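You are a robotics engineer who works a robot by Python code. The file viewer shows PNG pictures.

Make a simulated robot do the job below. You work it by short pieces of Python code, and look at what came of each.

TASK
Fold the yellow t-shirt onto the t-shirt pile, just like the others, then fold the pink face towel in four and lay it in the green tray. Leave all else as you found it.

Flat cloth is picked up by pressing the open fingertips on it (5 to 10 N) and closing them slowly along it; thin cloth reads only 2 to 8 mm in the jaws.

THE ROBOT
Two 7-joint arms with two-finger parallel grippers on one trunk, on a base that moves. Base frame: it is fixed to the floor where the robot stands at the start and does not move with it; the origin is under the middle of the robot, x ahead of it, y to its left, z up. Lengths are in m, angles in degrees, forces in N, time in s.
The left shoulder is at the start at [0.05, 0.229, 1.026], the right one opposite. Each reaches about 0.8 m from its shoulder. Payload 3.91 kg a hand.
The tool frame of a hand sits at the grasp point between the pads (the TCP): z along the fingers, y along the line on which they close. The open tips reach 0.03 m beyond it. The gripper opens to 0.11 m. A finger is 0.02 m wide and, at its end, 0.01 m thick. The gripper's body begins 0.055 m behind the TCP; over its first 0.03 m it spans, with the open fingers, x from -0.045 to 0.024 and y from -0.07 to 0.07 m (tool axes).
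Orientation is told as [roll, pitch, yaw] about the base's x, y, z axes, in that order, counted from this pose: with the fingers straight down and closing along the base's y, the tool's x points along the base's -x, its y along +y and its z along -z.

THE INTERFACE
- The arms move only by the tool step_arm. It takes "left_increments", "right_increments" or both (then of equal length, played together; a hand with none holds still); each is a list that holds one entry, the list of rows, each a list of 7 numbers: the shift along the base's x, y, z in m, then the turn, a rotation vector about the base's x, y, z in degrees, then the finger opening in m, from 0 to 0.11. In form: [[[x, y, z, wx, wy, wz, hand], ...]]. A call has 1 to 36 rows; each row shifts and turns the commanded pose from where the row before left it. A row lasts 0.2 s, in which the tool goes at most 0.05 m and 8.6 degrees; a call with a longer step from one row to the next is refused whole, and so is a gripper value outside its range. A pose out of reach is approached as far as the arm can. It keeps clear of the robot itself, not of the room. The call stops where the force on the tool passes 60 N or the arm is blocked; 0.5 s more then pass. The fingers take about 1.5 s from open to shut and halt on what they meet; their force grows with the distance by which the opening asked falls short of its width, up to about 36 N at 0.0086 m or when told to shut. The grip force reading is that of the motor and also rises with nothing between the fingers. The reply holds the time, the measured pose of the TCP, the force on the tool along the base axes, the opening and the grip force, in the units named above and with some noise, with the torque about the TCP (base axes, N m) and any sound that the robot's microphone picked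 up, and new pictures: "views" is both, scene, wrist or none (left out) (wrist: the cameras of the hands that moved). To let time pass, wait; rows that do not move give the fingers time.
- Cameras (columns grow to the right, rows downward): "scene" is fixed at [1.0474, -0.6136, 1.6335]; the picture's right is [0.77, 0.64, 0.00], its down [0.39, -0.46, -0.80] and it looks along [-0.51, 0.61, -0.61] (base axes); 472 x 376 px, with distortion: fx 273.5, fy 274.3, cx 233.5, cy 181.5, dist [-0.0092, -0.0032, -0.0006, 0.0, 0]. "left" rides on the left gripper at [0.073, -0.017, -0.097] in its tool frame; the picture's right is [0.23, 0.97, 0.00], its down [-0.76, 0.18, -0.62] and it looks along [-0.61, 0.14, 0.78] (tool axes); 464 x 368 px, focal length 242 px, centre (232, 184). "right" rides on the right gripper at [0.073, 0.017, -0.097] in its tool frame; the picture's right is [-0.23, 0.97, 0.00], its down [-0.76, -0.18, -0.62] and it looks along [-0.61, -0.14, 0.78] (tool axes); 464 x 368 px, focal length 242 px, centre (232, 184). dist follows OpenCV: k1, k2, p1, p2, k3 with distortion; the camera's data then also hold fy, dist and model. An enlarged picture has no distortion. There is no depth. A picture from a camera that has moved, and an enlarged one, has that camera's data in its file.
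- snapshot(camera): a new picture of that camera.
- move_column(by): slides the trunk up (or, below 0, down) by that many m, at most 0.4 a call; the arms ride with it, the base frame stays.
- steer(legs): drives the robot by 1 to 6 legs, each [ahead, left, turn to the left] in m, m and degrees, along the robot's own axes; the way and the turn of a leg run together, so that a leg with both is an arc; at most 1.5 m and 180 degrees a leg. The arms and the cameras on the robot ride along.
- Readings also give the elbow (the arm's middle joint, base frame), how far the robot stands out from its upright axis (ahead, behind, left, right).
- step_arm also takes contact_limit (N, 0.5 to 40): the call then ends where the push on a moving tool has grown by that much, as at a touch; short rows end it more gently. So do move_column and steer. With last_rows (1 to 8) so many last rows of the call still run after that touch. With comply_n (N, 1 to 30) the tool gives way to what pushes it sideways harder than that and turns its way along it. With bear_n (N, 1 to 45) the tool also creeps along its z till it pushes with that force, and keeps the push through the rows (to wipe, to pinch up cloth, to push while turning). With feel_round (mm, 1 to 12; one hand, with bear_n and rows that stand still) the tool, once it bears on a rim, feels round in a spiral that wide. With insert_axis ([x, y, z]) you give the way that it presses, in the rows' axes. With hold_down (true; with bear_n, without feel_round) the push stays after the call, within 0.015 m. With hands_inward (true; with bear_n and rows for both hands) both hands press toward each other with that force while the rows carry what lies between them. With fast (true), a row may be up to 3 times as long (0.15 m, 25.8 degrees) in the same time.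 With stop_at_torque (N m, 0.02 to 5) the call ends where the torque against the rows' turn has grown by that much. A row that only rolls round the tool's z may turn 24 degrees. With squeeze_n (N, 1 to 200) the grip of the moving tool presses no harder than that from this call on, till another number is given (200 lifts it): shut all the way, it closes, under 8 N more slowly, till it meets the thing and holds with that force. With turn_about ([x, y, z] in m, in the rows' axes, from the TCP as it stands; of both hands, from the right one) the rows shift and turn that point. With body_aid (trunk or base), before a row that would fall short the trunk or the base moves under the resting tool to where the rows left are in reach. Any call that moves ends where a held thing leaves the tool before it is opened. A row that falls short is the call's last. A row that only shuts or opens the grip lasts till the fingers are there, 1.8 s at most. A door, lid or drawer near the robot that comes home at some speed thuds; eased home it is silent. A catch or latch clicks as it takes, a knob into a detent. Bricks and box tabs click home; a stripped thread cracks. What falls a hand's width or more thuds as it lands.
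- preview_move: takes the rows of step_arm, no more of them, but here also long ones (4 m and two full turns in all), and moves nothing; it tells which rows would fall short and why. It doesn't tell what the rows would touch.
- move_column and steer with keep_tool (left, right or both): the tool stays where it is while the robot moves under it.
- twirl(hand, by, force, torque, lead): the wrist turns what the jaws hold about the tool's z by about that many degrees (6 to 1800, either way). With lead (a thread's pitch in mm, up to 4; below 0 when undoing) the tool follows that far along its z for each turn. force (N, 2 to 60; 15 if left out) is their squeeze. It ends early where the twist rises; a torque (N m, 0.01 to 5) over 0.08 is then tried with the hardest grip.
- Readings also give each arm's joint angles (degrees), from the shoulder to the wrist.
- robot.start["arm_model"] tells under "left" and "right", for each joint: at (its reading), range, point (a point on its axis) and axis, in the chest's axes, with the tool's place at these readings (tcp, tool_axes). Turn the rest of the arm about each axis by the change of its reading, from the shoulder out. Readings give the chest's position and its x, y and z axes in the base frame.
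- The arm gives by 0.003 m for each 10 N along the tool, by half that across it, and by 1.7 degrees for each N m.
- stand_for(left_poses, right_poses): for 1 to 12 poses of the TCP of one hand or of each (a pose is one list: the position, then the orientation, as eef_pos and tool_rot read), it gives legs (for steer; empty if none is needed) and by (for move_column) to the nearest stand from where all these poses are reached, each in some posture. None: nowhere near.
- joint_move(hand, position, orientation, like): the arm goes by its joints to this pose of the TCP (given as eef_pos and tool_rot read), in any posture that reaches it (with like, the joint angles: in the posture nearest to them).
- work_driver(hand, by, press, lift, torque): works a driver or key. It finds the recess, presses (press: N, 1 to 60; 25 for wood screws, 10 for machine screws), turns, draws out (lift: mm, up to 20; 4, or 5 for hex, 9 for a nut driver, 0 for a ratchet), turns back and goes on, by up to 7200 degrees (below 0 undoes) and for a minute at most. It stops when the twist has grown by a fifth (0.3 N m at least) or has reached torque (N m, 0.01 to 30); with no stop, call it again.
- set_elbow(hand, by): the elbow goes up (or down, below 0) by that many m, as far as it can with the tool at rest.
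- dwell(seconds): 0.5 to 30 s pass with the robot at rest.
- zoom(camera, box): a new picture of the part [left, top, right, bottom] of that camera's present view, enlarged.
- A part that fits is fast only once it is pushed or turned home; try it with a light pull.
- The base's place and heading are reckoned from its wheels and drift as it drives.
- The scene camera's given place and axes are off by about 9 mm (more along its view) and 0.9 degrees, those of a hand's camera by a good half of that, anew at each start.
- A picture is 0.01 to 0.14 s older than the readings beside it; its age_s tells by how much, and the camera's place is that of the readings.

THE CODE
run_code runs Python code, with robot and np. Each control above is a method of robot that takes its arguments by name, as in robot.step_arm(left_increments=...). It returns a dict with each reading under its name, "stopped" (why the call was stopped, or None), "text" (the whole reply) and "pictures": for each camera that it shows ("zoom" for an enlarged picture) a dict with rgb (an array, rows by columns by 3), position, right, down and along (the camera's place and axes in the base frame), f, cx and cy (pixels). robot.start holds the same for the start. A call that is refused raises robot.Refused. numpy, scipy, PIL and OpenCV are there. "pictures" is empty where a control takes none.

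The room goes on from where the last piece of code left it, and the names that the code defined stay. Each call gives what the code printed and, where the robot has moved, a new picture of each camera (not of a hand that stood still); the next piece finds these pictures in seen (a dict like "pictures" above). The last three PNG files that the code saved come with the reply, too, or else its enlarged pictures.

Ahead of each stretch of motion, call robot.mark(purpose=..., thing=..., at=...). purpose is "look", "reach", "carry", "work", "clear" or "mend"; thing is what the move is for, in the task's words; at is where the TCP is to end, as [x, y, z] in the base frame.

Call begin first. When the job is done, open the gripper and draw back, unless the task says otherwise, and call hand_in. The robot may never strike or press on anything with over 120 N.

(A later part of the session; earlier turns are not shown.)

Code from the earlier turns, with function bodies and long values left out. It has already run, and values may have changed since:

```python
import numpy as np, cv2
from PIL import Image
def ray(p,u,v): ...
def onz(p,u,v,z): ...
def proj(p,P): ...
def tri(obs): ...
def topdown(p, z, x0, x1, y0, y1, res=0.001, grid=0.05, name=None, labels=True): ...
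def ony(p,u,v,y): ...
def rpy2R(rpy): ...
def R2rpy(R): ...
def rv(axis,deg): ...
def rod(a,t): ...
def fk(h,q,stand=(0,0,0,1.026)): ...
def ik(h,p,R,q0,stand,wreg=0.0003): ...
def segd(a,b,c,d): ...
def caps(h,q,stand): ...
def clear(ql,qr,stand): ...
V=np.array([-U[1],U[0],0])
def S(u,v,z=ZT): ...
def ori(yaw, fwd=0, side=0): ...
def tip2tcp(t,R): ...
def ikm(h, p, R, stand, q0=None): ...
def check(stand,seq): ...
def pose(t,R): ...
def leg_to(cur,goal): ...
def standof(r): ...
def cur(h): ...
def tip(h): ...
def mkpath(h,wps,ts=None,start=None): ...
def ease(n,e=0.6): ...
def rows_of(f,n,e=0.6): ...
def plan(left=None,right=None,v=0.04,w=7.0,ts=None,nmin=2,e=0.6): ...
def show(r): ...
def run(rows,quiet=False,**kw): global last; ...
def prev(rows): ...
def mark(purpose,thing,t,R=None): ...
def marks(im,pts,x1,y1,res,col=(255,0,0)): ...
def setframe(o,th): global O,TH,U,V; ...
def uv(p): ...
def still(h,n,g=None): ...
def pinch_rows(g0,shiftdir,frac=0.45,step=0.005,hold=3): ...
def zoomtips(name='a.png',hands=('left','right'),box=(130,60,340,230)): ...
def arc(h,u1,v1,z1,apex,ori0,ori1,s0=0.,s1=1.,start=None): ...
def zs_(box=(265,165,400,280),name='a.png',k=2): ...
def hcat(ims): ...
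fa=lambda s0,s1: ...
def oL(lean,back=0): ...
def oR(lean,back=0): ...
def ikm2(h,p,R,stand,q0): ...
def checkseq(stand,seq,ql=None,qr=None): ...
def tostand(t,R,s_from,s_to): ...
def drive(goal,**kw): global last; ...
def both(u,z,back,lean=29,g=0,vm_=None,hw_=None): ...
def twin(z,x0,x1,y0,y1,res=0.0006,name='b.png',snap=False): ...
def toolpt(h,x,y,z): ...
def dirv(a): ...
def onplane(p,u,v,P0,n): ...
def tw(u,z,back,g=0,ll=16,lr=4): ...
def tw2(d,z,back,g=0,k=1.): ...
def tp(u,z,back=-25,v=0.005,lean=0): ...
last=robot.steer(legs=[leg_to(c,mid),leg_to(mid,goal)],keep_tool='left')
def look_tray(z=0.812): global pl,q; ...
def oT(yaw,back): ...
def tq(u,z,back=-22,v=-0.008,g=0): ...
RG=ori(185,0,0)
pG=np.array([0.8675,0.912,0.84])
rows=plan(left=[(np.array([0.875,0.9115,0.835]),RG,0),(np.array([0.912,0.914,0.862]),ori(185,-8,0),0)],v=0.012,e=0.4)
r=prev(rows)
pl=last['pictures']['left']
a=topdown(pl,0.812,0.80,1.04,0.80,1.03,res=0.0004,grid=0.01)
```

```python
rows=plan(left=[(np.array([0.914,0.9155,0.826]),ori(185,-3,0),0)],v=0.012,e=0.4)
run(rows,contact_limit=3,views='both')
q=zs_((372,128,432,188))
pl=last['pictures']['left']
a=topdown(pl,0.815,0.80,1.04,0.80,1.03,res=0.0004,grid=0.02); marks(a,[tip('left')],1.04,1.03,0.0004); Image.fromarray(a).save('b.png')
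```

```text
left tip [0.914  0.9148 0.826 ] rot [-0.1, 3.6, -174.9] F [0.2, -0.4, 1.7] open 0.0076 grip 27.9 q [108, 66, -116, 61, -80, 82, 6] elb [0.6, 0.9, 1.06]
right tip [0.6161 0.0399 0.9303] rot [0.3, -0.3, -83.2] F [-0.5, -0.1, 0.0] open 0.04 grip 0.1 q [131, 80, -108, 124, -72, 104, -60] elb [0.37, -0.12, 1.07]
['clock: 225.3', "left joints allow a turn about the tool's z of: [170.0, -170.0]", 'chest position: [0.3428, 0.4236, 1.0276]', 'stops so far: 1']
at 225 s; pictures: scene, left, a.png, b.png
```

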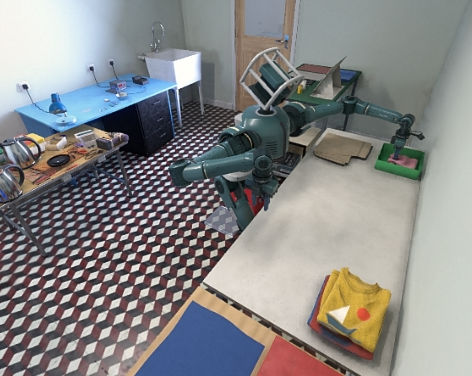

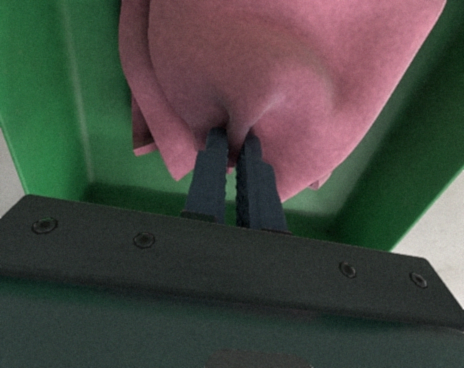

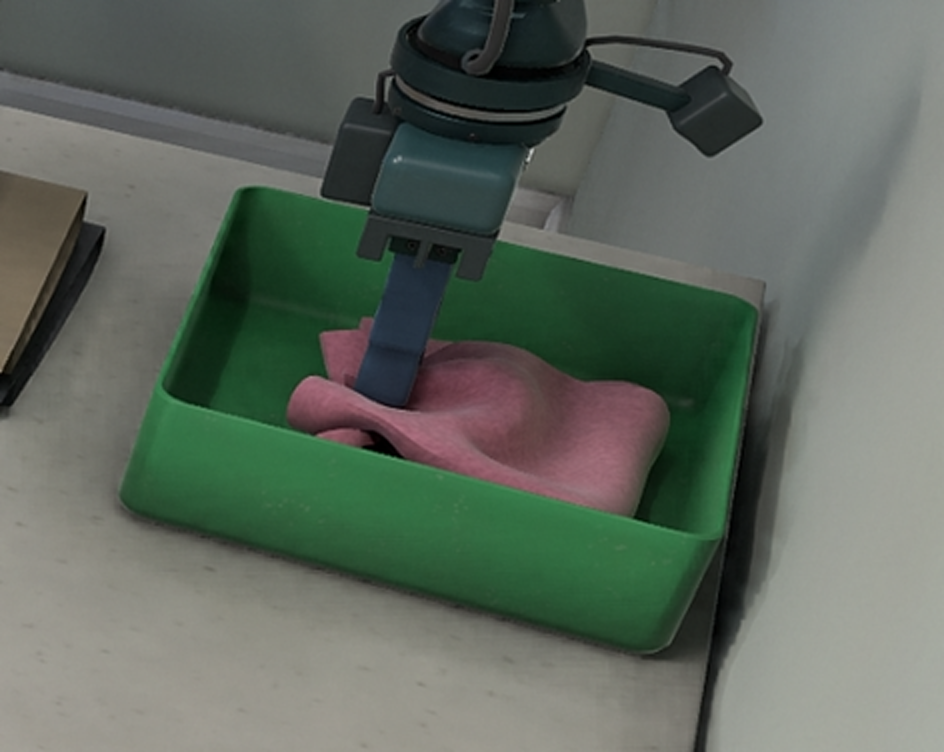

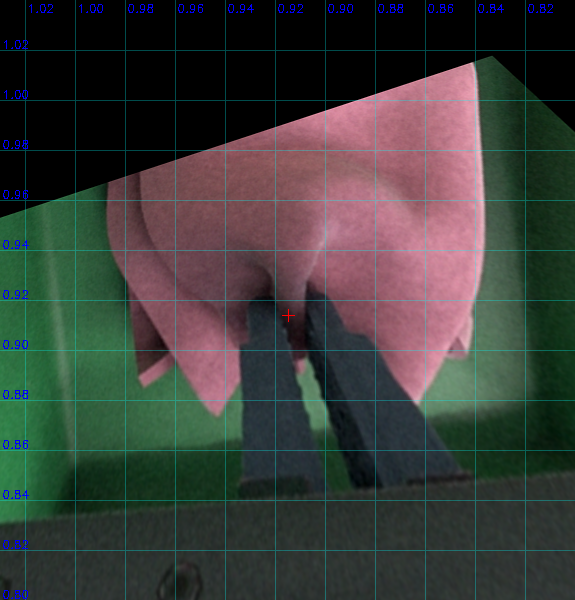

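```python
mark('mend','pink face towel',np.array([0.914,0.915,0.821]),ori(185,0,0))
rows=plan(left=[(np.array([0.914,0.9148,0.824]),ori(185,-1,0),0.02),(np.array([0.914,0.9148,0.8205]),ori(185,0,0),0.06)],ts=np.array([0,.35,1]),nmin=8,e=0.0)
run(rows,views='both')
q=zs_((372,128,432,188))
pl=last['pictures']['left']
a=topdown(pl,0.818,0.80,1.04,0.80,1.03,res=0.0004,grid=0.02); marks(a,[tip('left')],1.04,1.03,0.0004); Image.fromarray(a).save('b.png')
```

```text
left tip [0.9139 0.9154 0.8207] rot [0.3, -0.2, -175.0] F [-0.1, 0.2, 1.6] open 0.0594 grip 0.2 q [106, 63, -116, 54, -77, 85, 3] elb [0.62, 0.89, 1.06]
right tip [0.6162 0.0399 0.9302] rot [0.3, -0.3, -83.2] F [-0.3, -0.2, -0.1] open 0.04 grip 0.0 q [131, 80, -108, 124, -72, 104, -60] elb [0.37, -0.12, 1.07]
['clock: 227.0', "left joints allow a turn about the tool's z of: [170.0, -170.0]", 'chest position: [0.3429, 0.4237, 1.0276]', 'stops so far: 1']
at 227 s; pictures: scene, left, a.png, b.png
```

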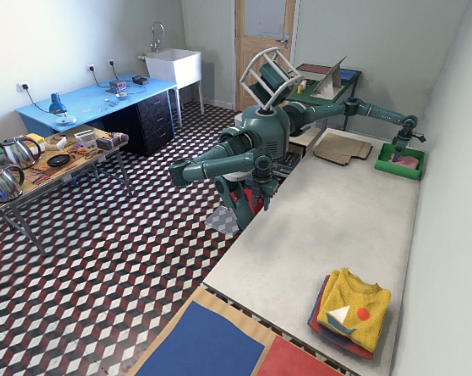

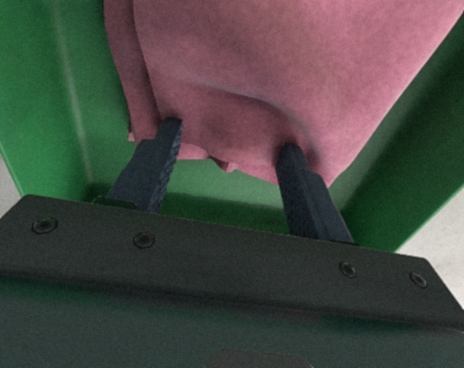

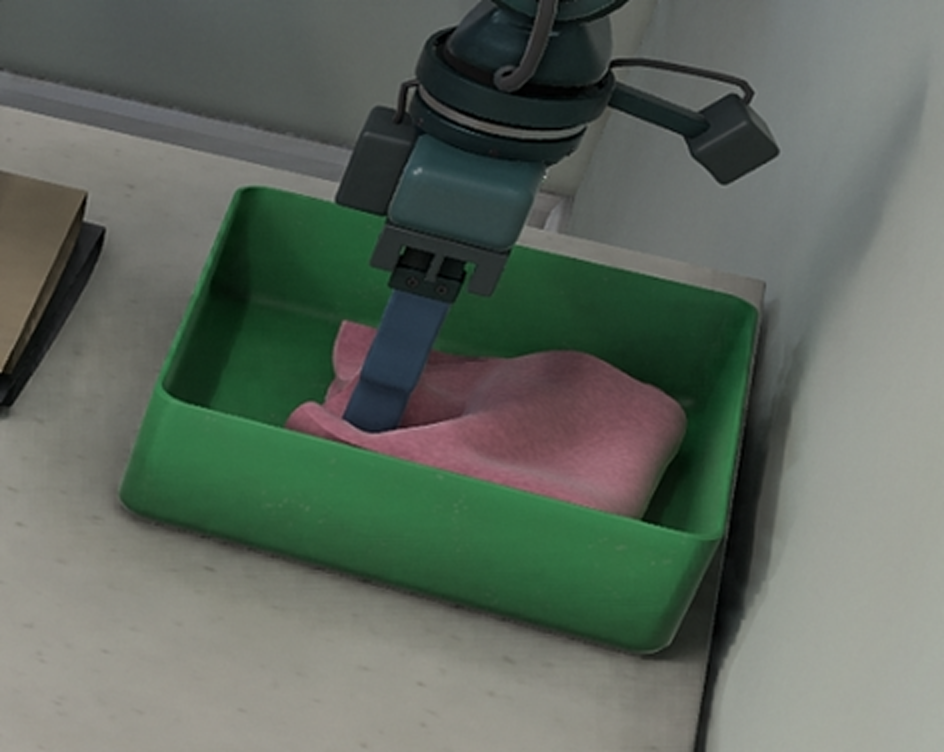

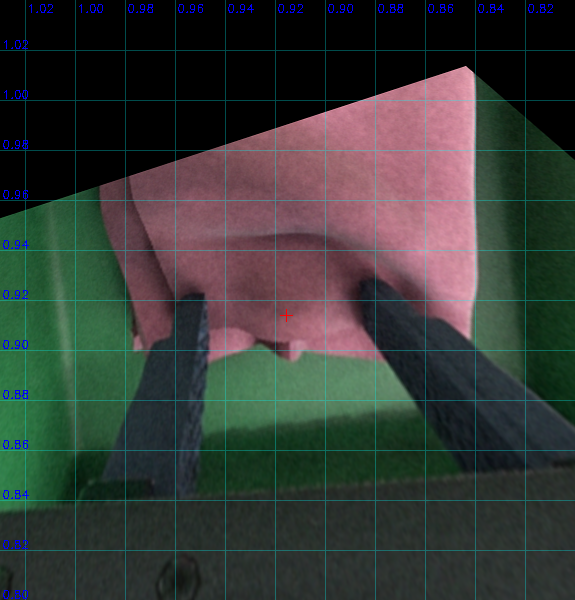

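```python
mark('clear','pink face towel',np.array([0.912,0.915,0.885]),ori(185,-5,0))
rows=plan(left=[(np.array([0.914,0.915,0.84]),ori(185,0,0),0.066),(np.array([0.912,0.915,0.885]),ori(185,-5,0),0.07)],v=0.016,e=0.5)
run(rows,views='both')
q=zs_((372,128,432,188))
pl=last['pictures']['left']
a=topdown(pl,0.822,0.80,1.06,0.80,1.03,res=0.0004,grid=0.02); marks(a,[tip('left')],1.06,1.03,0.0004); Image.fromarray(a).save('b.png')
```

```text
left tip [0.9116 0.9155 0.8849] rot [-0.4, 4.8, -175.1] F [-0.2, 0.1, 0.1] open 0.0691 grip 0.0 q [117, 66, -117, 61, -81, 88, 6] elb [0.59, 0.9, 1.08]
right tip [0.616  0.04   0.9304] rot [0.3, -0.3, -83.2] F [-0.5, -0.2, 0.1] open 0.04 grip 0.0 q [131, 80, -108, 124, -72, 104, -60] elb [0.37, -0.12, 1.07]
['clock: 228.4', "left joints allow a turn about the tool's z of: [170.0, -160.0]", 'chest position: [0.3427, 0.4238, 1.0272]', 'stops so far: 1']
at 228 s; pictures: scene, left, a.png, b.png
```

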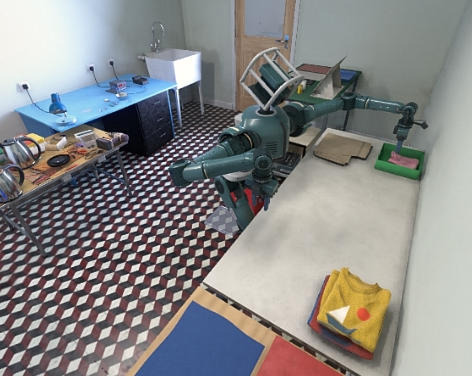

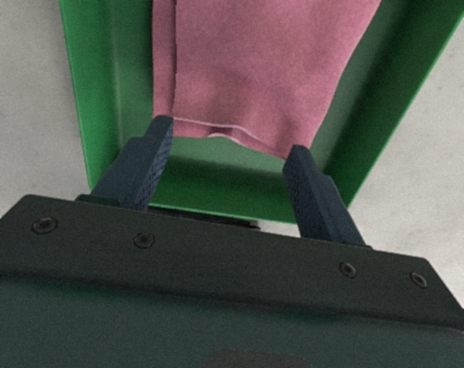

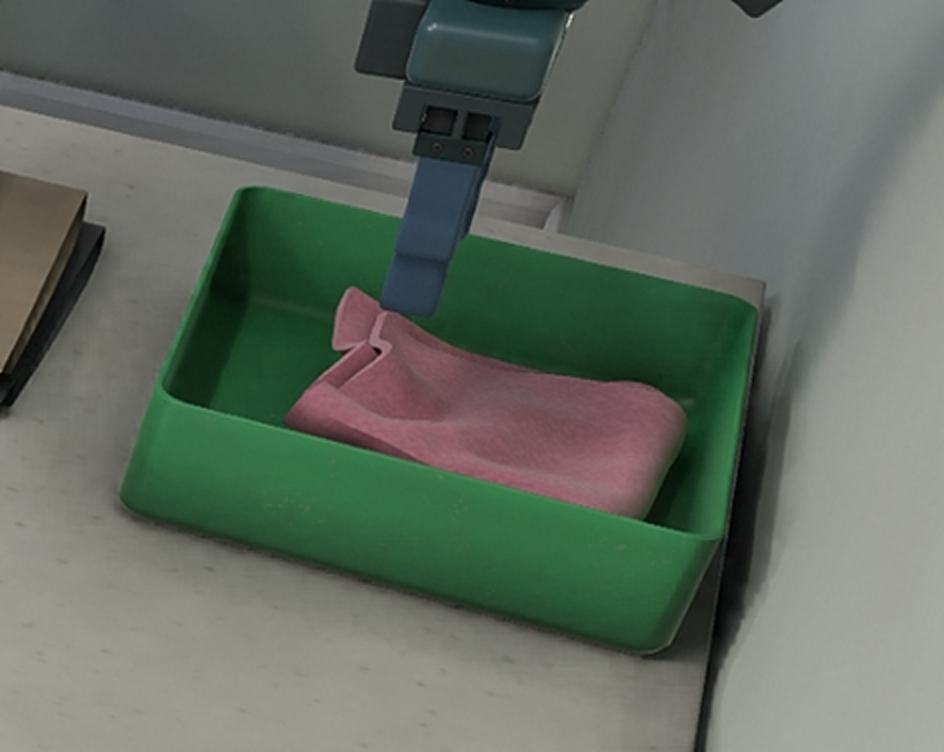

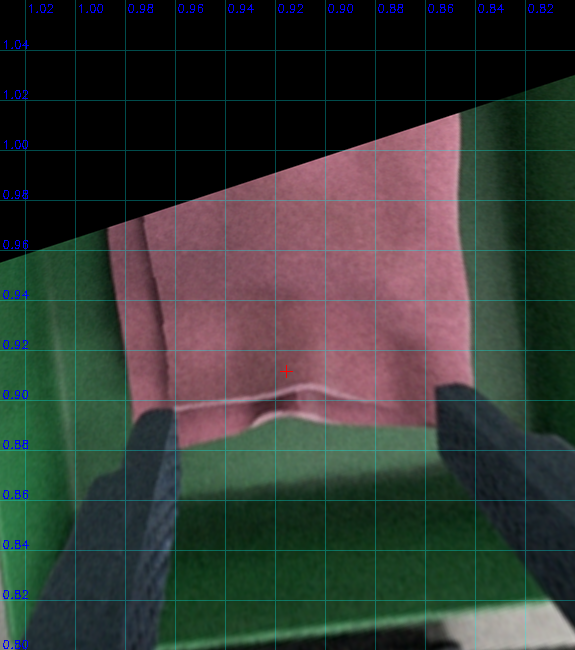

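```python
print(tri([(pl,175,117),(q,383/2,313/2)]))
print(tri([(pl,233,126),(q,386/2,351/2)]))
print(tri([(pl,220,135),(q,362/2,345/2)]))
for y in (0.97,0.98): print(ony(q,351/2,289/2,y).round(3))
print(ony(q,287/2,420/2,0.85).round(3),ony(q,683/2,420/2,0.98).round(3),ony(q,650/2,385/2,0.98).round(3))
q=zs_((384,143,414,170),'a.png')
a=robot.zoom(camera='left',box=[130,20,360,190])['pictures']['zoom']
Image.fromarray(cv2.resize(a['rgb'],None,fx=2,fy=2,interpolation=cv2.INTER_CUBIC)).save('b.png')
```

```text
(array([0.90056911, 0.95769399, 0.83999536]), [0.0036050870379953524, 0.003605087037995451])
(array([0.91042247, 0.91473091, 0.84579219]), [0.002449825505039502, 0.0024498255050395264])
(array([0.89967924, 0.92153531, 0.84163254]), [0.0018499818396010659, 0.001849981839601121])
[0.881 0.97  0.842]
[0.879 0.98  0.837]
[0.89  0.85  0.836] [1.018 0.98  0.825] [1.001 0.98  0.836]
at 228 s; pictures: a.png, b.png
```

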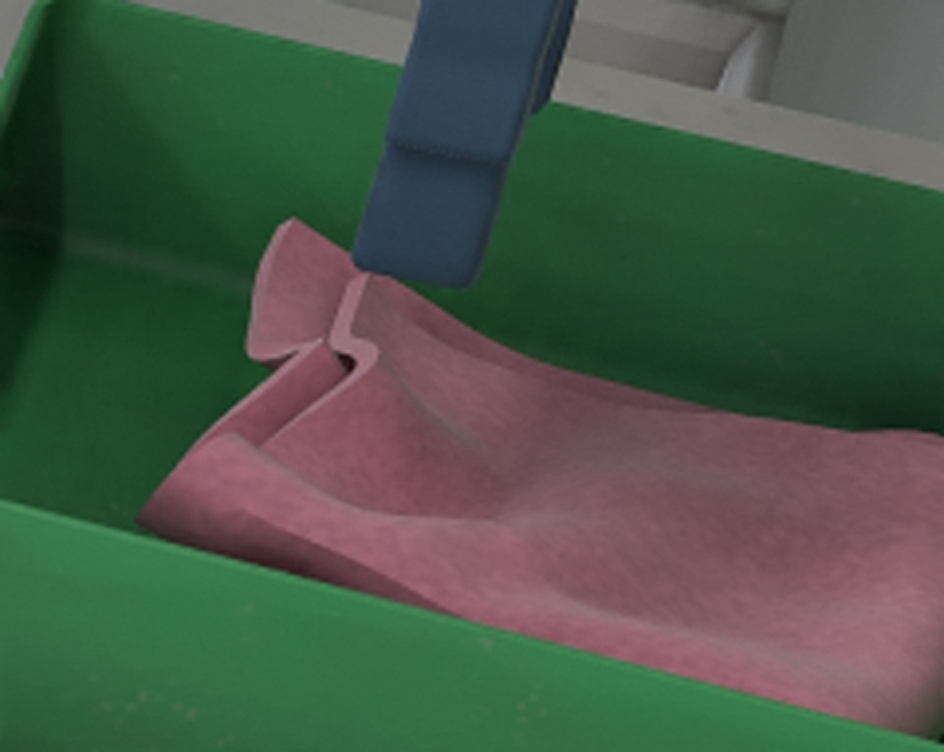

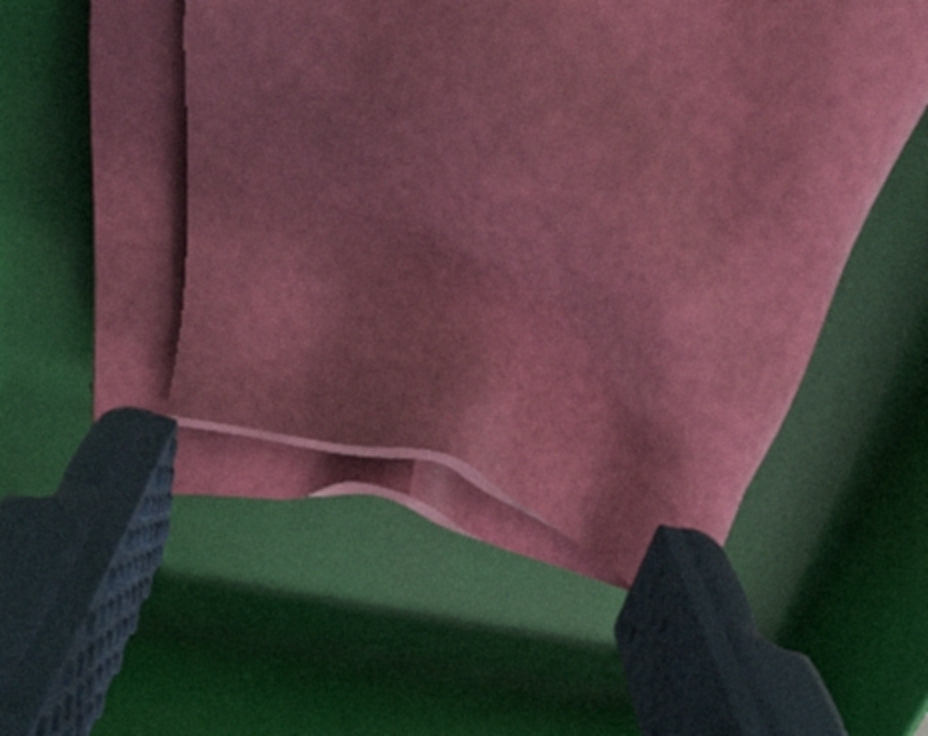

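```python
WL=[(np.array([0.88,0.905,0.915]),ori(120,0,-5),0.09),(np.array([0.845,0.885,0.91]),ori(42,14,-4),0.11)]
rows=plan(left=WL,ts=np.array([0,.45,1]),v=0.03,w=8.4,e=0.2)
r=prev(rows)
if 'every row' in r['text']:
    mark('clear','pink face towel',*WL[-1][:2])
    run(rows,views='both')
    q=zs_((372,128,432,188))
    a=robot.zoom(camera='left',box=[130,20,400,240])['pictures']['zoom']
    Image.fromarray(cv2.resize(a['rgb'],None,fx=2,fy=2,interpolation=cv2.INTER_CUBIC)).save('b.png')
```

```text
rows 19 preview: every row is in reach
left tip [0.8453 0.8844 0.909 ] rot [-3.8, -13.9, 42.5] F [-0.2, -0.1, 0.2] open 0.1084 grip 0.1 q [124, 84, -110, 96, -96, 93, -120] elb [0.52, 0.94, 1.05]
right tip [0.6162 0.0399 0.9303] rot [0.3, -0.3, -83.2] F [-0.5, -0.2, 0.1] open 0.04 grip 0.1 q [131, 80, -108, 124, -72, 104, -60] elb [0.37, -0.12, 1.07]
['clock: 232.5', "left joints allow a turn about the tool's z of: [50.0, -290.0]", 'chest position: [0.3429, 0.4237, 1.0275]', 'stops so far: 1']
at 232 s; pictures: scene, left, a.png, b.png
```

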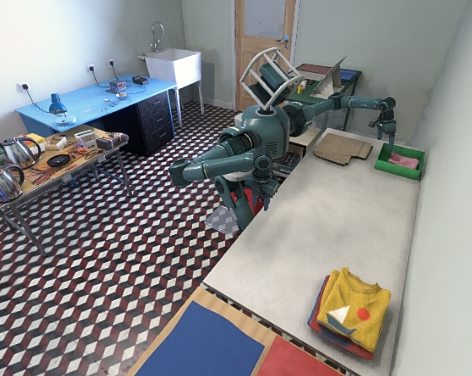

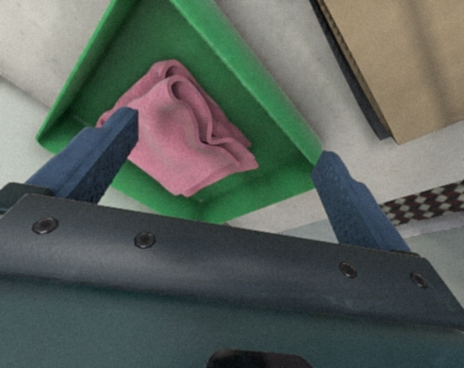

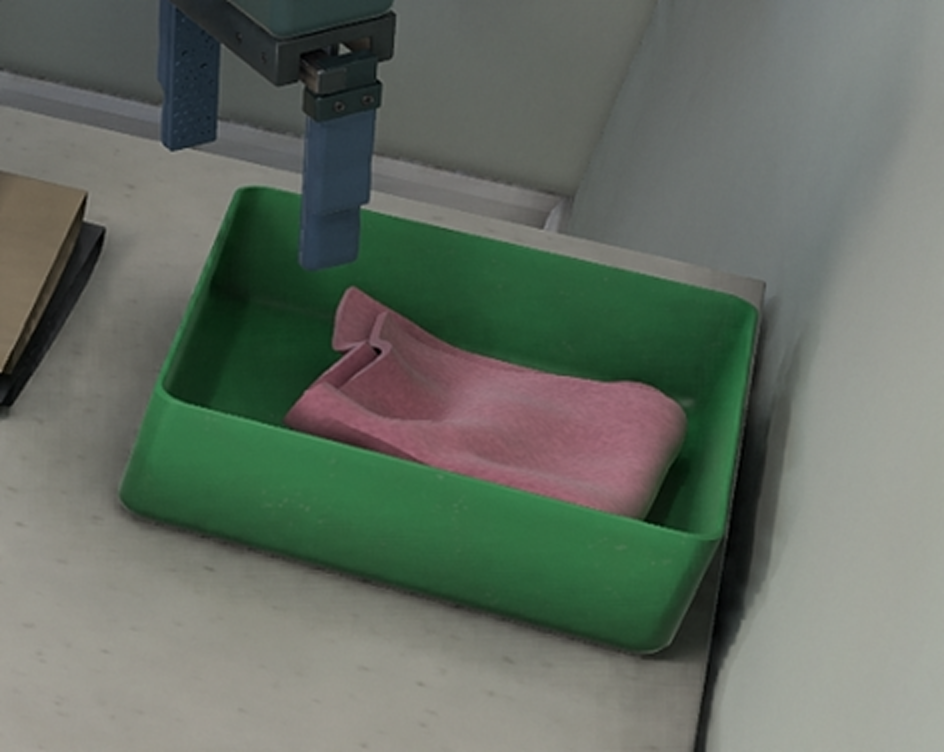

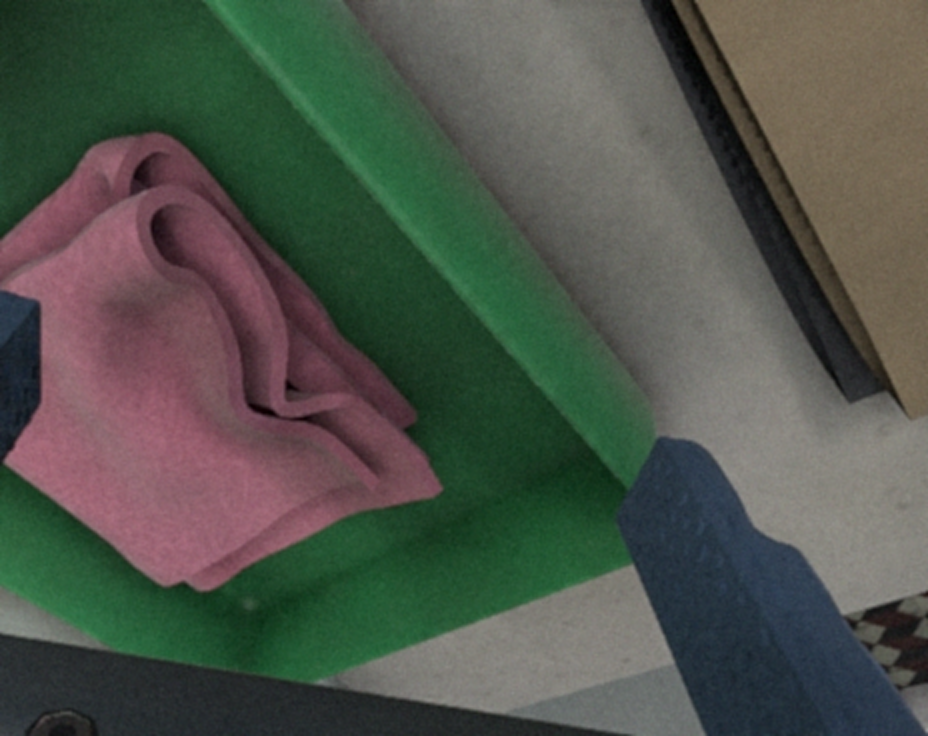

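```python
from PIL import Image
r=robot.zoom(camera="scene", box=[372,128,432,188])
Image.fromarray(r["pictures"]["zoom"]["rgb"]).save("a1.png")
r=robot.snapshot(camera="left")
im=r["pictures"]["left"]["rgb"]
Image.fromarray(im).resize((928,736),Image.LANCZOS).save("a2.png")
r=robot.snapshot(camera="scene")
im=r["pictures"]["scene"]["rgb"]
Image.fromarray(im).resize((944,752),Image.LANCZOS).save("a3.png")
print(tip('left'), tip('right'))
```

```text
[0.84534498 0.8843923  0.90904253] [0.61617457 0.03986263 0.93030082]
at 232 s; pictures: a1.png, a2.png, a3.png
```

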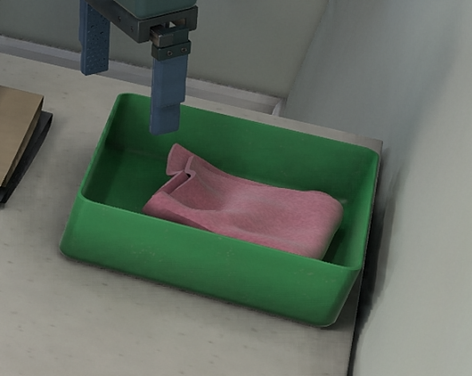

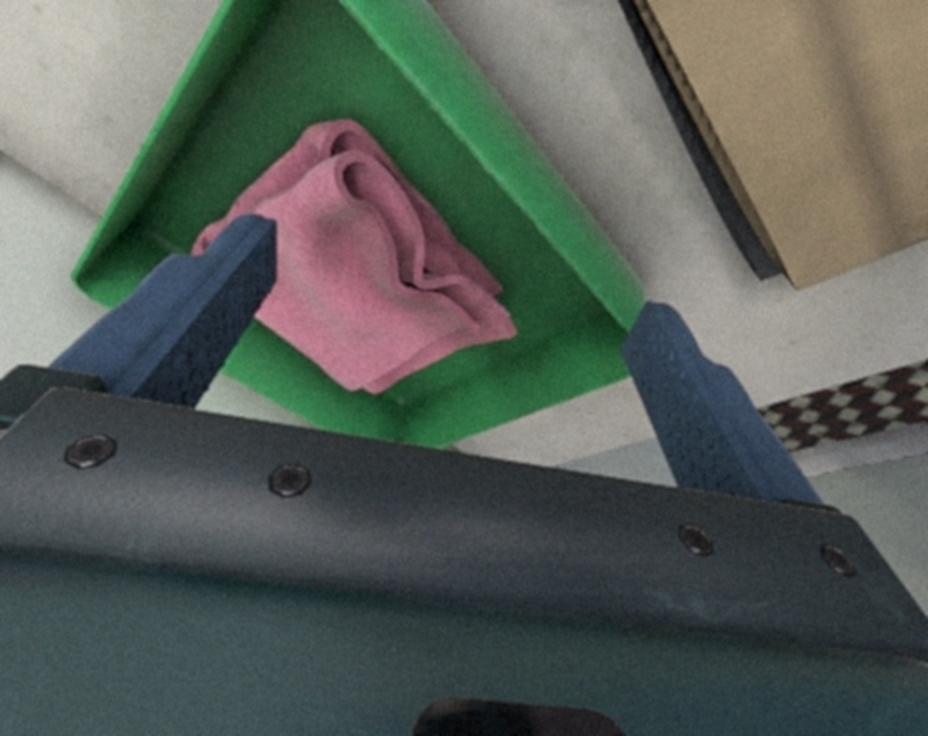

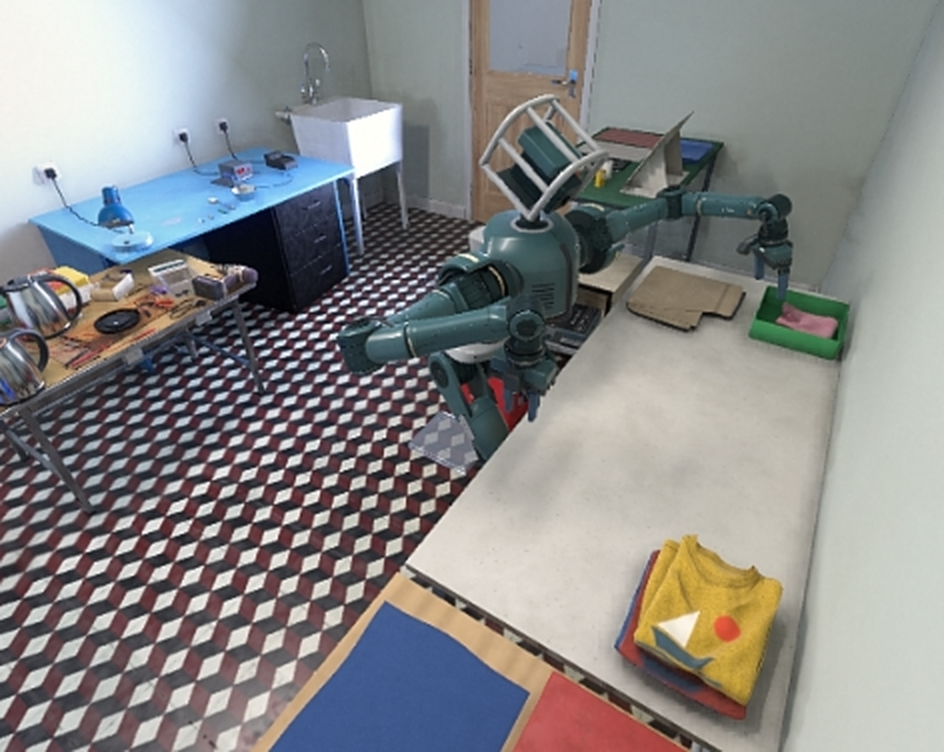

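```python
r=robot.zoom(camera="left", box=[85,45,275,205])
PL=r["pictures"]["zoom"]
Image.fromarray(PL["rgb"]).resize((PL["rgb"].shape[1]*2,PL["rgb"].shape[0]*2),Image.LANCZOS).save("a1.png")
print({k:v for k,v in PL.items() if k!='rgb'}, PL['rgb'].shape)
r=robot.zoom(camera="scene", box=[382,144,424,176])
PS=r["pictures"]["zoom"]
Image.fromarray(PS["rgb"]).resize((PS["rgb"].shape[1]*2,PS["rgb"].shape[0]*2),Image.LANCZOS).save("a2.png")
print({k:v for k,v in PS.items() if k!='rgb'}, PS['rgb'].shape)
```

```text
{'position': array([0.7764, 0.81  , 1.016 ]), 'right': array([-0.8075,  0.5777, -0.1187]), 'down': array([0.2881, 0.5619, 0.7755]), 'along': array([ 0.5148,  0.592 , -0.6202]), 'f': 556.0, 'cx': 351.6, 'cy': 319.7, 'age_s': 0.043} (368, 464, 3)
{'position': array([ 1.0474, -0.6136,  1.6335]), 'right': array([0.765, 0.644, 0.   ]), 'down': array([ 0.3905, -0.4639, -0.7952]), 'along': array([-0.5121,  0.6084, -0.6064]), 'f': 3028.1, 'cx': -1648.8, 'cy': 426.0, 'age_s': 0.04} (376, 472, 3)
at 232 s; pictures: a1.png, a2.png
```

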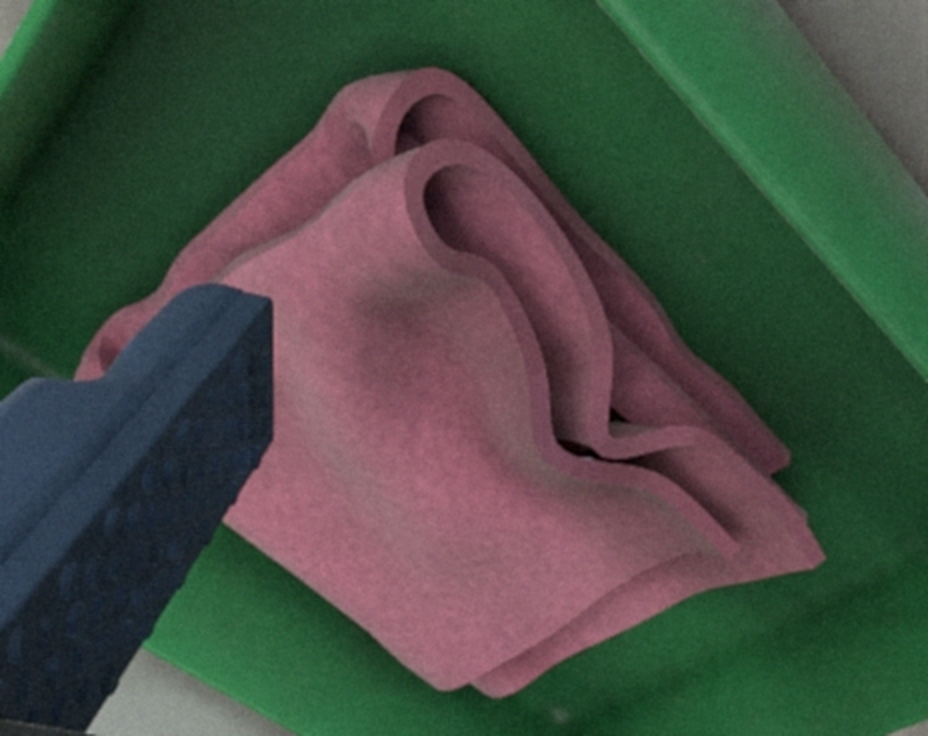

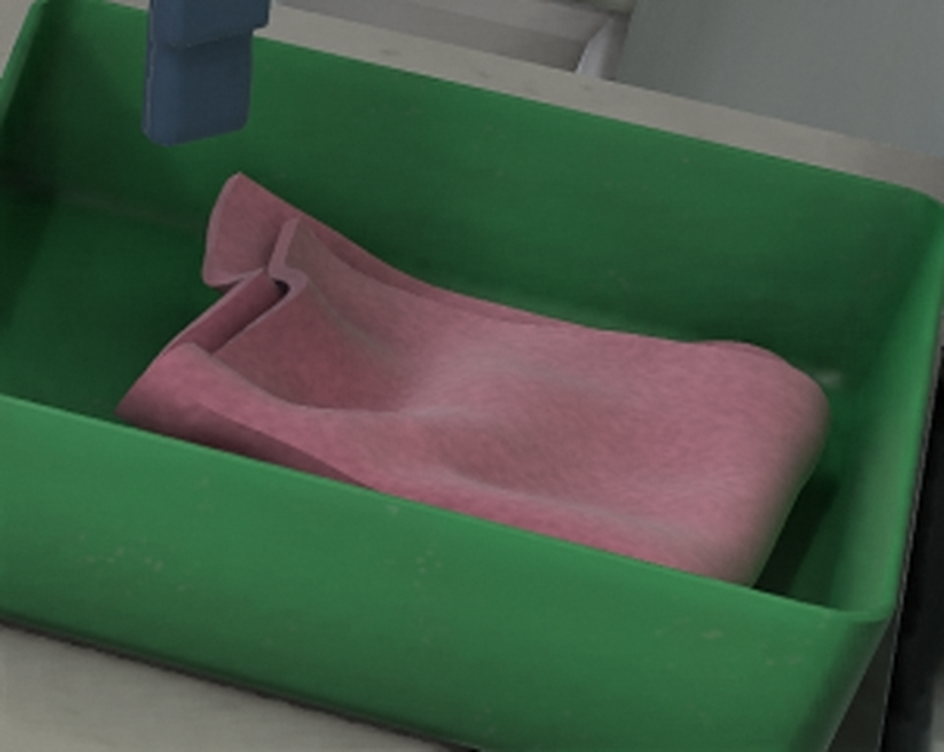

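```python
pairs={'L3 corner':((823,560),(238,175)),'L4 corner':((737,545),(293,220)),'ridge L4':((570,460),(288,285)),'fold top':((412,175),(190,345))}
for k,(a,b) in pairs.items():
    P,e=tri([(PL,a[0]/2,a[1]/2),(PS,b[0]/2,b[1]/2)]); print(k,P.round(3),np.round(e,4))
for k,a,z in [('L1 corner',(789,462),0.806),('lower fold',(435,72),0.812),('far L4',(445,688),0.825),('far L3',(497,695),0.82),('far fold -y',(80,370),0.815)]:
    print(k,onz(PL,a[0]/2,a[1]/2,z).round(3))
print(last['text'])
```

```text
L3 corner [0.88  0.966 0.843] [0.0016 0.0016]
L4 corner [0.896 0.954 0.842] [0.002 0.002]
ridge L4 [0.906 0.909 0.849] [0.0005 0.0005]
fold top [0.892 0.85  0.852] [0.0066 0.0066]
L1 corner [0.89  0.963 0.806]
lower fold [0.893 0.844 0.812]
far L4 [1.021 0.975 0.825]
far L3 [1.014 0.99  0.82 ]
far fold -y [1.02  0.846 0.815]
clock: 232.5
left_eef_pos: [0.8387, 0.881, 0.9381]
left_tool_rot: [-3.8, -13.9, 42.5]
left_ft_force: [-0.2, -0.1, 0.2]
left_wrist_torque: [0.0, -0.02, 0.0]
left_opening: 0.1084
left_grasp_force: 0.1
left_joint angles: [123.5, 83.8, -109.5, 95.5, -95.7, 93.4, -119.7]
left_elbow: [0.516, 0.9402, 1.051]
right_eef_pos: [0.616, 0.04, 0.9603]
right_tool_rot: [0.3, -0.3, -83.2]
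right_ft_force: [-0.5, -0.2, 0.1]
right_wrist_torque: [0.02, -0.1, 0.01]
right_opening: 0.04
right_grasp_force: 0.1
right_joint angles: [131.0, 80.5, -108.2, 124.4, -72.2, 104.4, -60.0]
right_elbow: [0.3731, -0.118, 1.069]
left joints allow a turn about the tool's z of: [50.0, -290.0]
trunk travel left (down, up): [-0.248, 0.255]
robot x, y, heading: [0.3452, 0.4264, -7.7]
stands out: [0.48, 0.3, 0.59, 0.6]
chest position: [0.3429, 0.4237, 1.0275]
chest axes: [[0.9897, -0.1431, 0.0001], [0.1431, 0.9897, 0.0001], [-0.0001, 0.0, 1.0]]
stops so far: 1
at 232 s; pictures: none, as the robot has not moved
```

```python
R1=ori(8,8,0)
rows=plan(left=[((0.905,0.905,0.895),ori(18,10,-1),0.05),((0.928,0.912,0.858),R1,0.03),((0.918,0.911,0.836),R1,0.03)],v=0.022,w=7)
prev(rows)
print(np.round(rows['left'],3))
```

```text
rows 11 preview: every row is in reach
[[ 5.000e-03  2.000e-03 -0.000e+00  3.200e-02  3.970e-01 -1.975e+00
   1.050e-01]
 [ 8.000e-03  3.000e-03 -0.000e+00  4.700e-02  5.900e-01 -2.929e+00
   9.800e-02]
 [ 1.000e-02  4.000e-03 -1.000e-03  5.900e-02  7.390e-01 -3.672e+00
   8.800e-02]
 [ 1.100e-02  4.000e-03 -2.000e-03  6.800e-02  8.460e-01 -4.203e+00
   7.800e-02]
 [ 1.100e-02  4.000e-03 -3.000e-03  7.300e-02  9.100e-01 -4.521e+00
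   6.600e-02]
 [ 1.200e-02  4.000e-03 -4.000e-03  7.500e-02  9.310e-01 -4.627e+00
   5.500e-02]
 [ 1.200e-02  4.000e-03 -8.000e-03  1.700e-01  9.520e-01 -4.509e+00
   4.500e-02]
 [ 1.200e-02  4.000e-03 -1.700e-02  2.190e-01  9.090e-01 -4.184e+00
   3.600e-02]
 [ 4.000e-03  1.000e-03 -1.600e-02  1.640e-01  6.800e-01 -3.129e+00
   3.000e-02]
 [-4.000e-03 -0.000e+00 -1.200e-02  0.000e+00  0.000e+00  0.000e+00
   3.000e-02]
 [-6.000e-03 -1.000e-03 -8.000e-03  0.000e+00  0.000e+00  0.000e+00
   3.000e-02]]
at 232 s; pictures: scene
```

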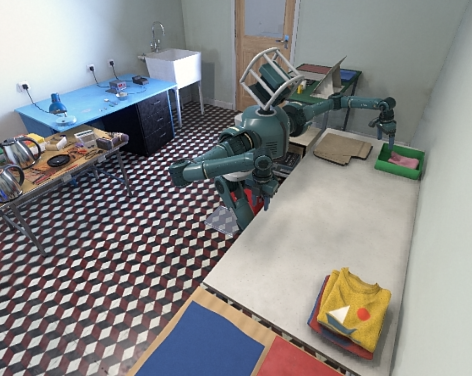

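```python
mark("reach","pink face towel",(0.918,0.911,0.836),R1)
run(rows,views="none")
r=robot.zoom(camera="left", box=[130,50,340,220]); PL=r["pictures"]["zoom"]
Image.fromarray(PL["rgb"]).resize((928,736),Image.LANCZOS).save("a1.png")
r=robot.zoom(camera="scene", box=[382,144,424,176]); PS=r["pictures"]["zoom"]
Image.fromarray(PS["rgb"]).resize((944,752),Image.LANCZOS).save("a2.png")
```

```text
left tip [0.9179 0.9109 0.8359] rot [-0.1, -8.1, 8.5] F [0.0, 0.0, 0.3] open 0.0295 grip 0.0 q [111, 69, -116, 66, -82, 79, -168] elb [0.59, 0.91, 1.06]
right tip [0.6162 0.0399 0.9302] rot [0.3, -0.3, -83.2] F [-0.4, 0.0, 0.1] open 0.04 grip 0.1 q [131, 80, -108, 124, -72, 104, -60] elb [0.37, -0.12, 1.07]
['clock: 235.1', "left joints allow a turn about the tool's z of: [0.0, -340.0]", 'chest position: [0.3429, 0.4237, 1.0271]', 'stops so far: 1']
at 235 s; pictures: scene, left, a1.png, a2.png
```

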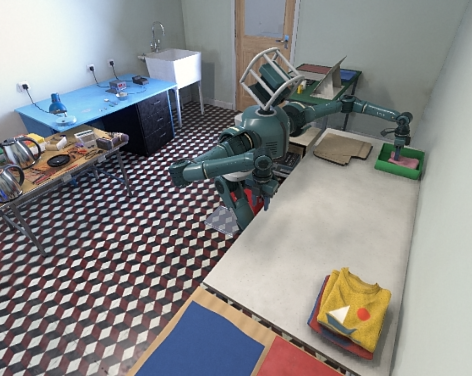

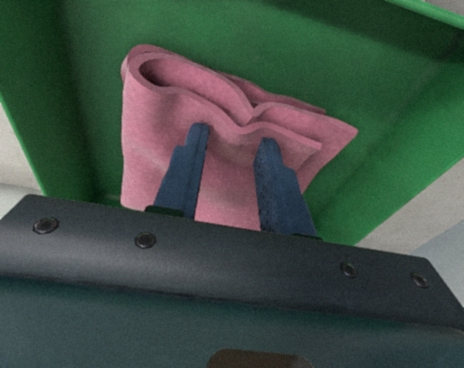

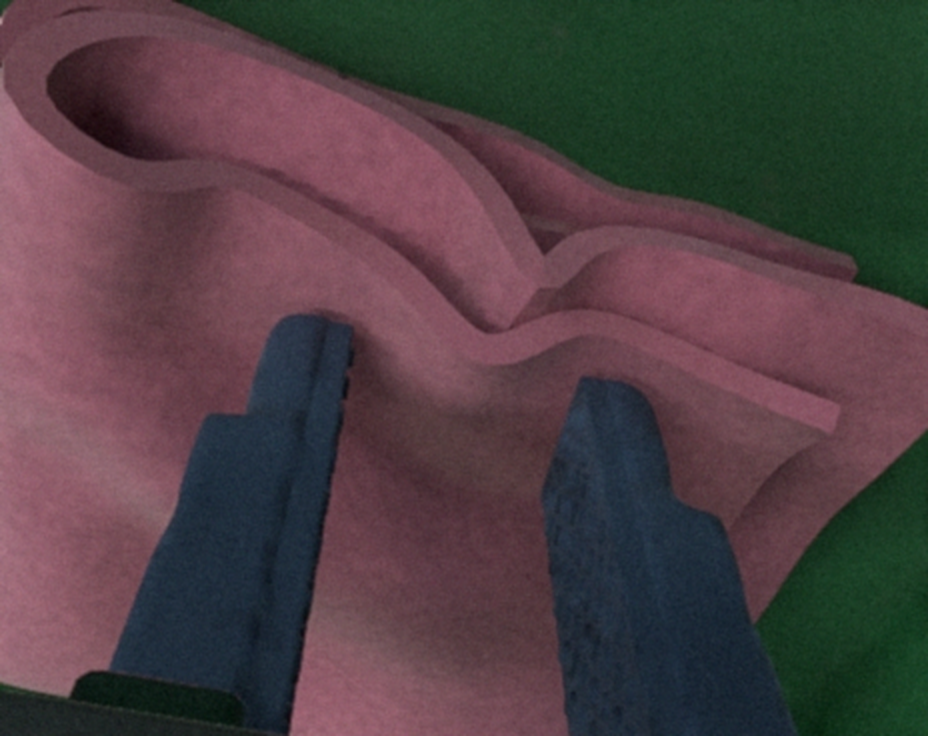

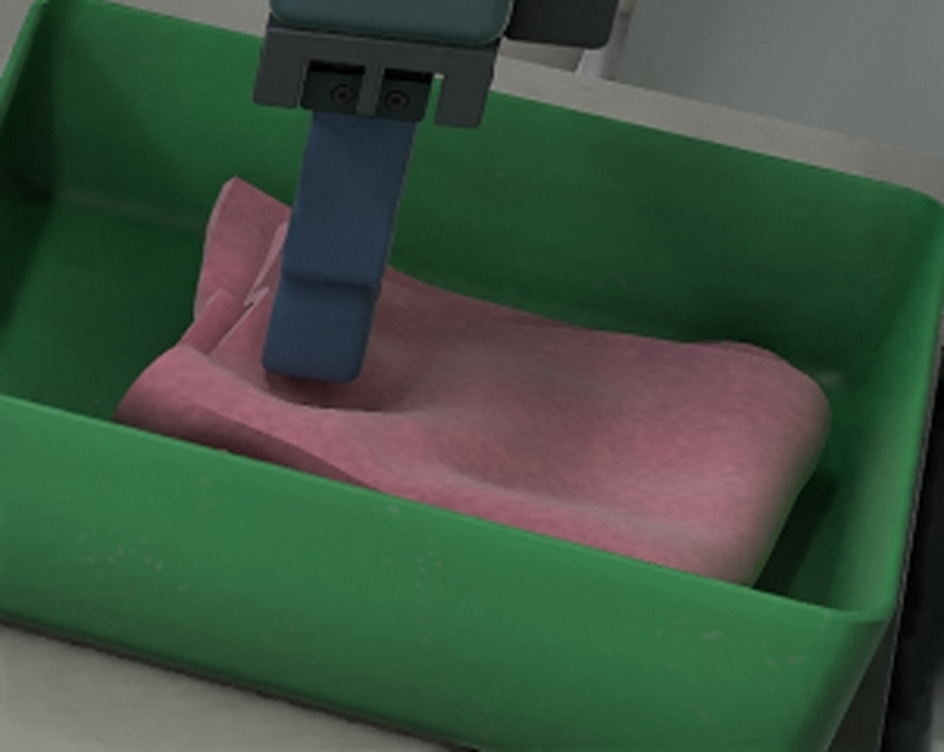

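```python
mark("work","pink face towel",(0.902,0.909,0.817),R1)
rows=plan(left=[((0.905,0.909,0.823),R1,0.03),((0.902,0.909,0.815),R1,0.03)],v=0.004,e=0.2)
run(rows,views="none",contact_limit=3)
def look2():
    global PL,PS
    r=robot.zoom(camera="left", box=[100,20,380,240]); PL=r["pictures"]["zoom"]
    Image.fromarray(PL["rgb"]).resize((928,736),Image.LANCZOS).save("a1.png")
    r=robot.zoom(camera="scene", box=[382,144,424,176]); PS=r["pictures"]["zoom"]
    Image.fromarray(PS["rgb"]).resize((944,752),Image.LANCZOS).save("a2.png")
look2()
```

```text
left tip [0.9027 0.909  0.8192] rot [-0.2, -8.2, 8.0] F [0.4, 0.0, 2.5] open 0.0295 grip 0.0 q [110, 73, -116, 72, -84, 78, -166] elb [0.57, 0.92, 1.06]
right tip [0.616  0.0398 0.9302] rot [0.3, -0.3, -83.2] F [-0.4, -0.1, 0.0] open 0.04 grip 0.0 q [131, 80, -108, 124, -72, 104, -60] elb [0.37, -0.12, 1.07]
['clock: 237.4', "left joints allow a turn about the tool's z of: [0.0, -340.0]", 'chest position: [0.3428, 0.4236, 1.0271]', 'stops so far: 1', "stopped in row 8 (left hand): the force on the tool changed by as much as was asked; the commanded pose now lies on the row's line, as far along as the tool got"]
at 237 s; pictures: scene, left, a1.png, a2.png
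```

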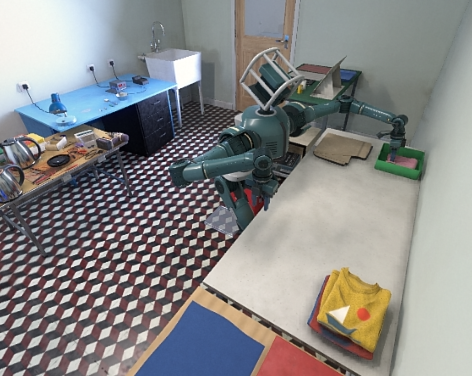

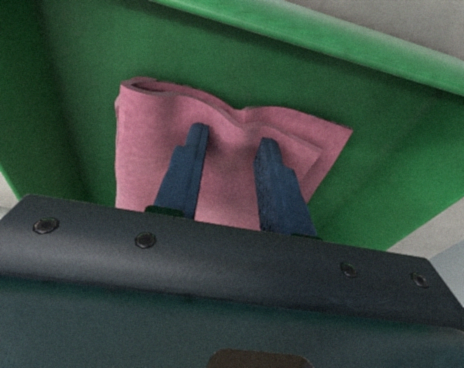

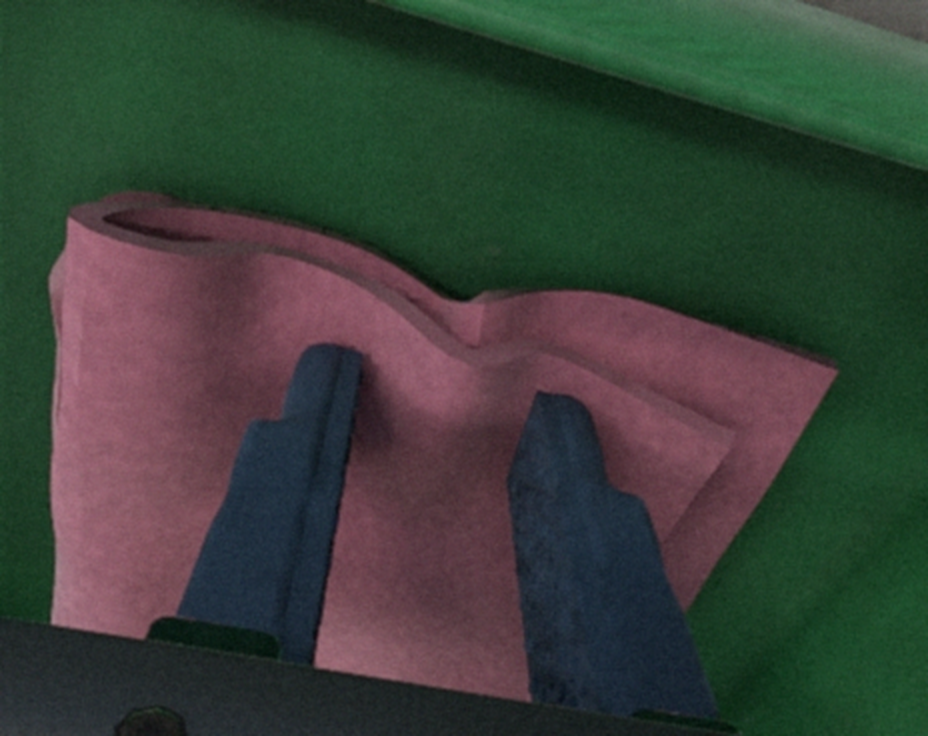

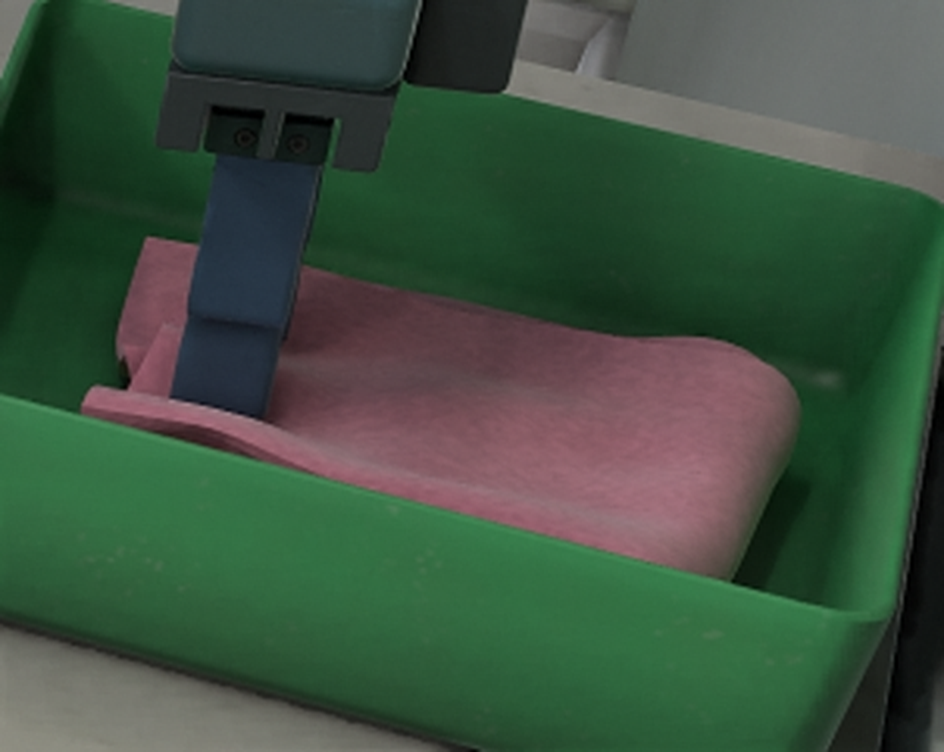

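```python
mark("work","pink face towel",(0.9027,0.909,0.819),R1)
rows={'left':[[0,0,0,0,0,0,g] for g in (0.034,0.038,0.042,0.046,0.050,0.054,0.058,0.062)]}
run(rows,views="none")
look2()
```

```text
left tip [0.9026 0.9089 0.8195] rot [0.1, -7.9, 8.1] F [0.1, 1.1, 1.8] open 0.0623 grip 0.0 q [110, 72, -116, 72, -84, 78, -166] elb [0.57, 0.92, 1.06]
right tip [0.6161 0.0399 0.9303] rot [0.3, -0.3, -83.2] F [-0.5, 0.0, 0.1] open 0.04 grip 0.1 q [131, 80, -108, 124, -72, 104, -60] elb [0.37, -0.12, 1.07]
['clock: 239.4', "left joints allow a turn about the tool's z of: [0.0, -340.0]", 'chest position: [0.3428, 0.4237, 1.0271]', 'stops so far: 1']
at 239 s; pictures: scene, left, a1.png, a2.png
```

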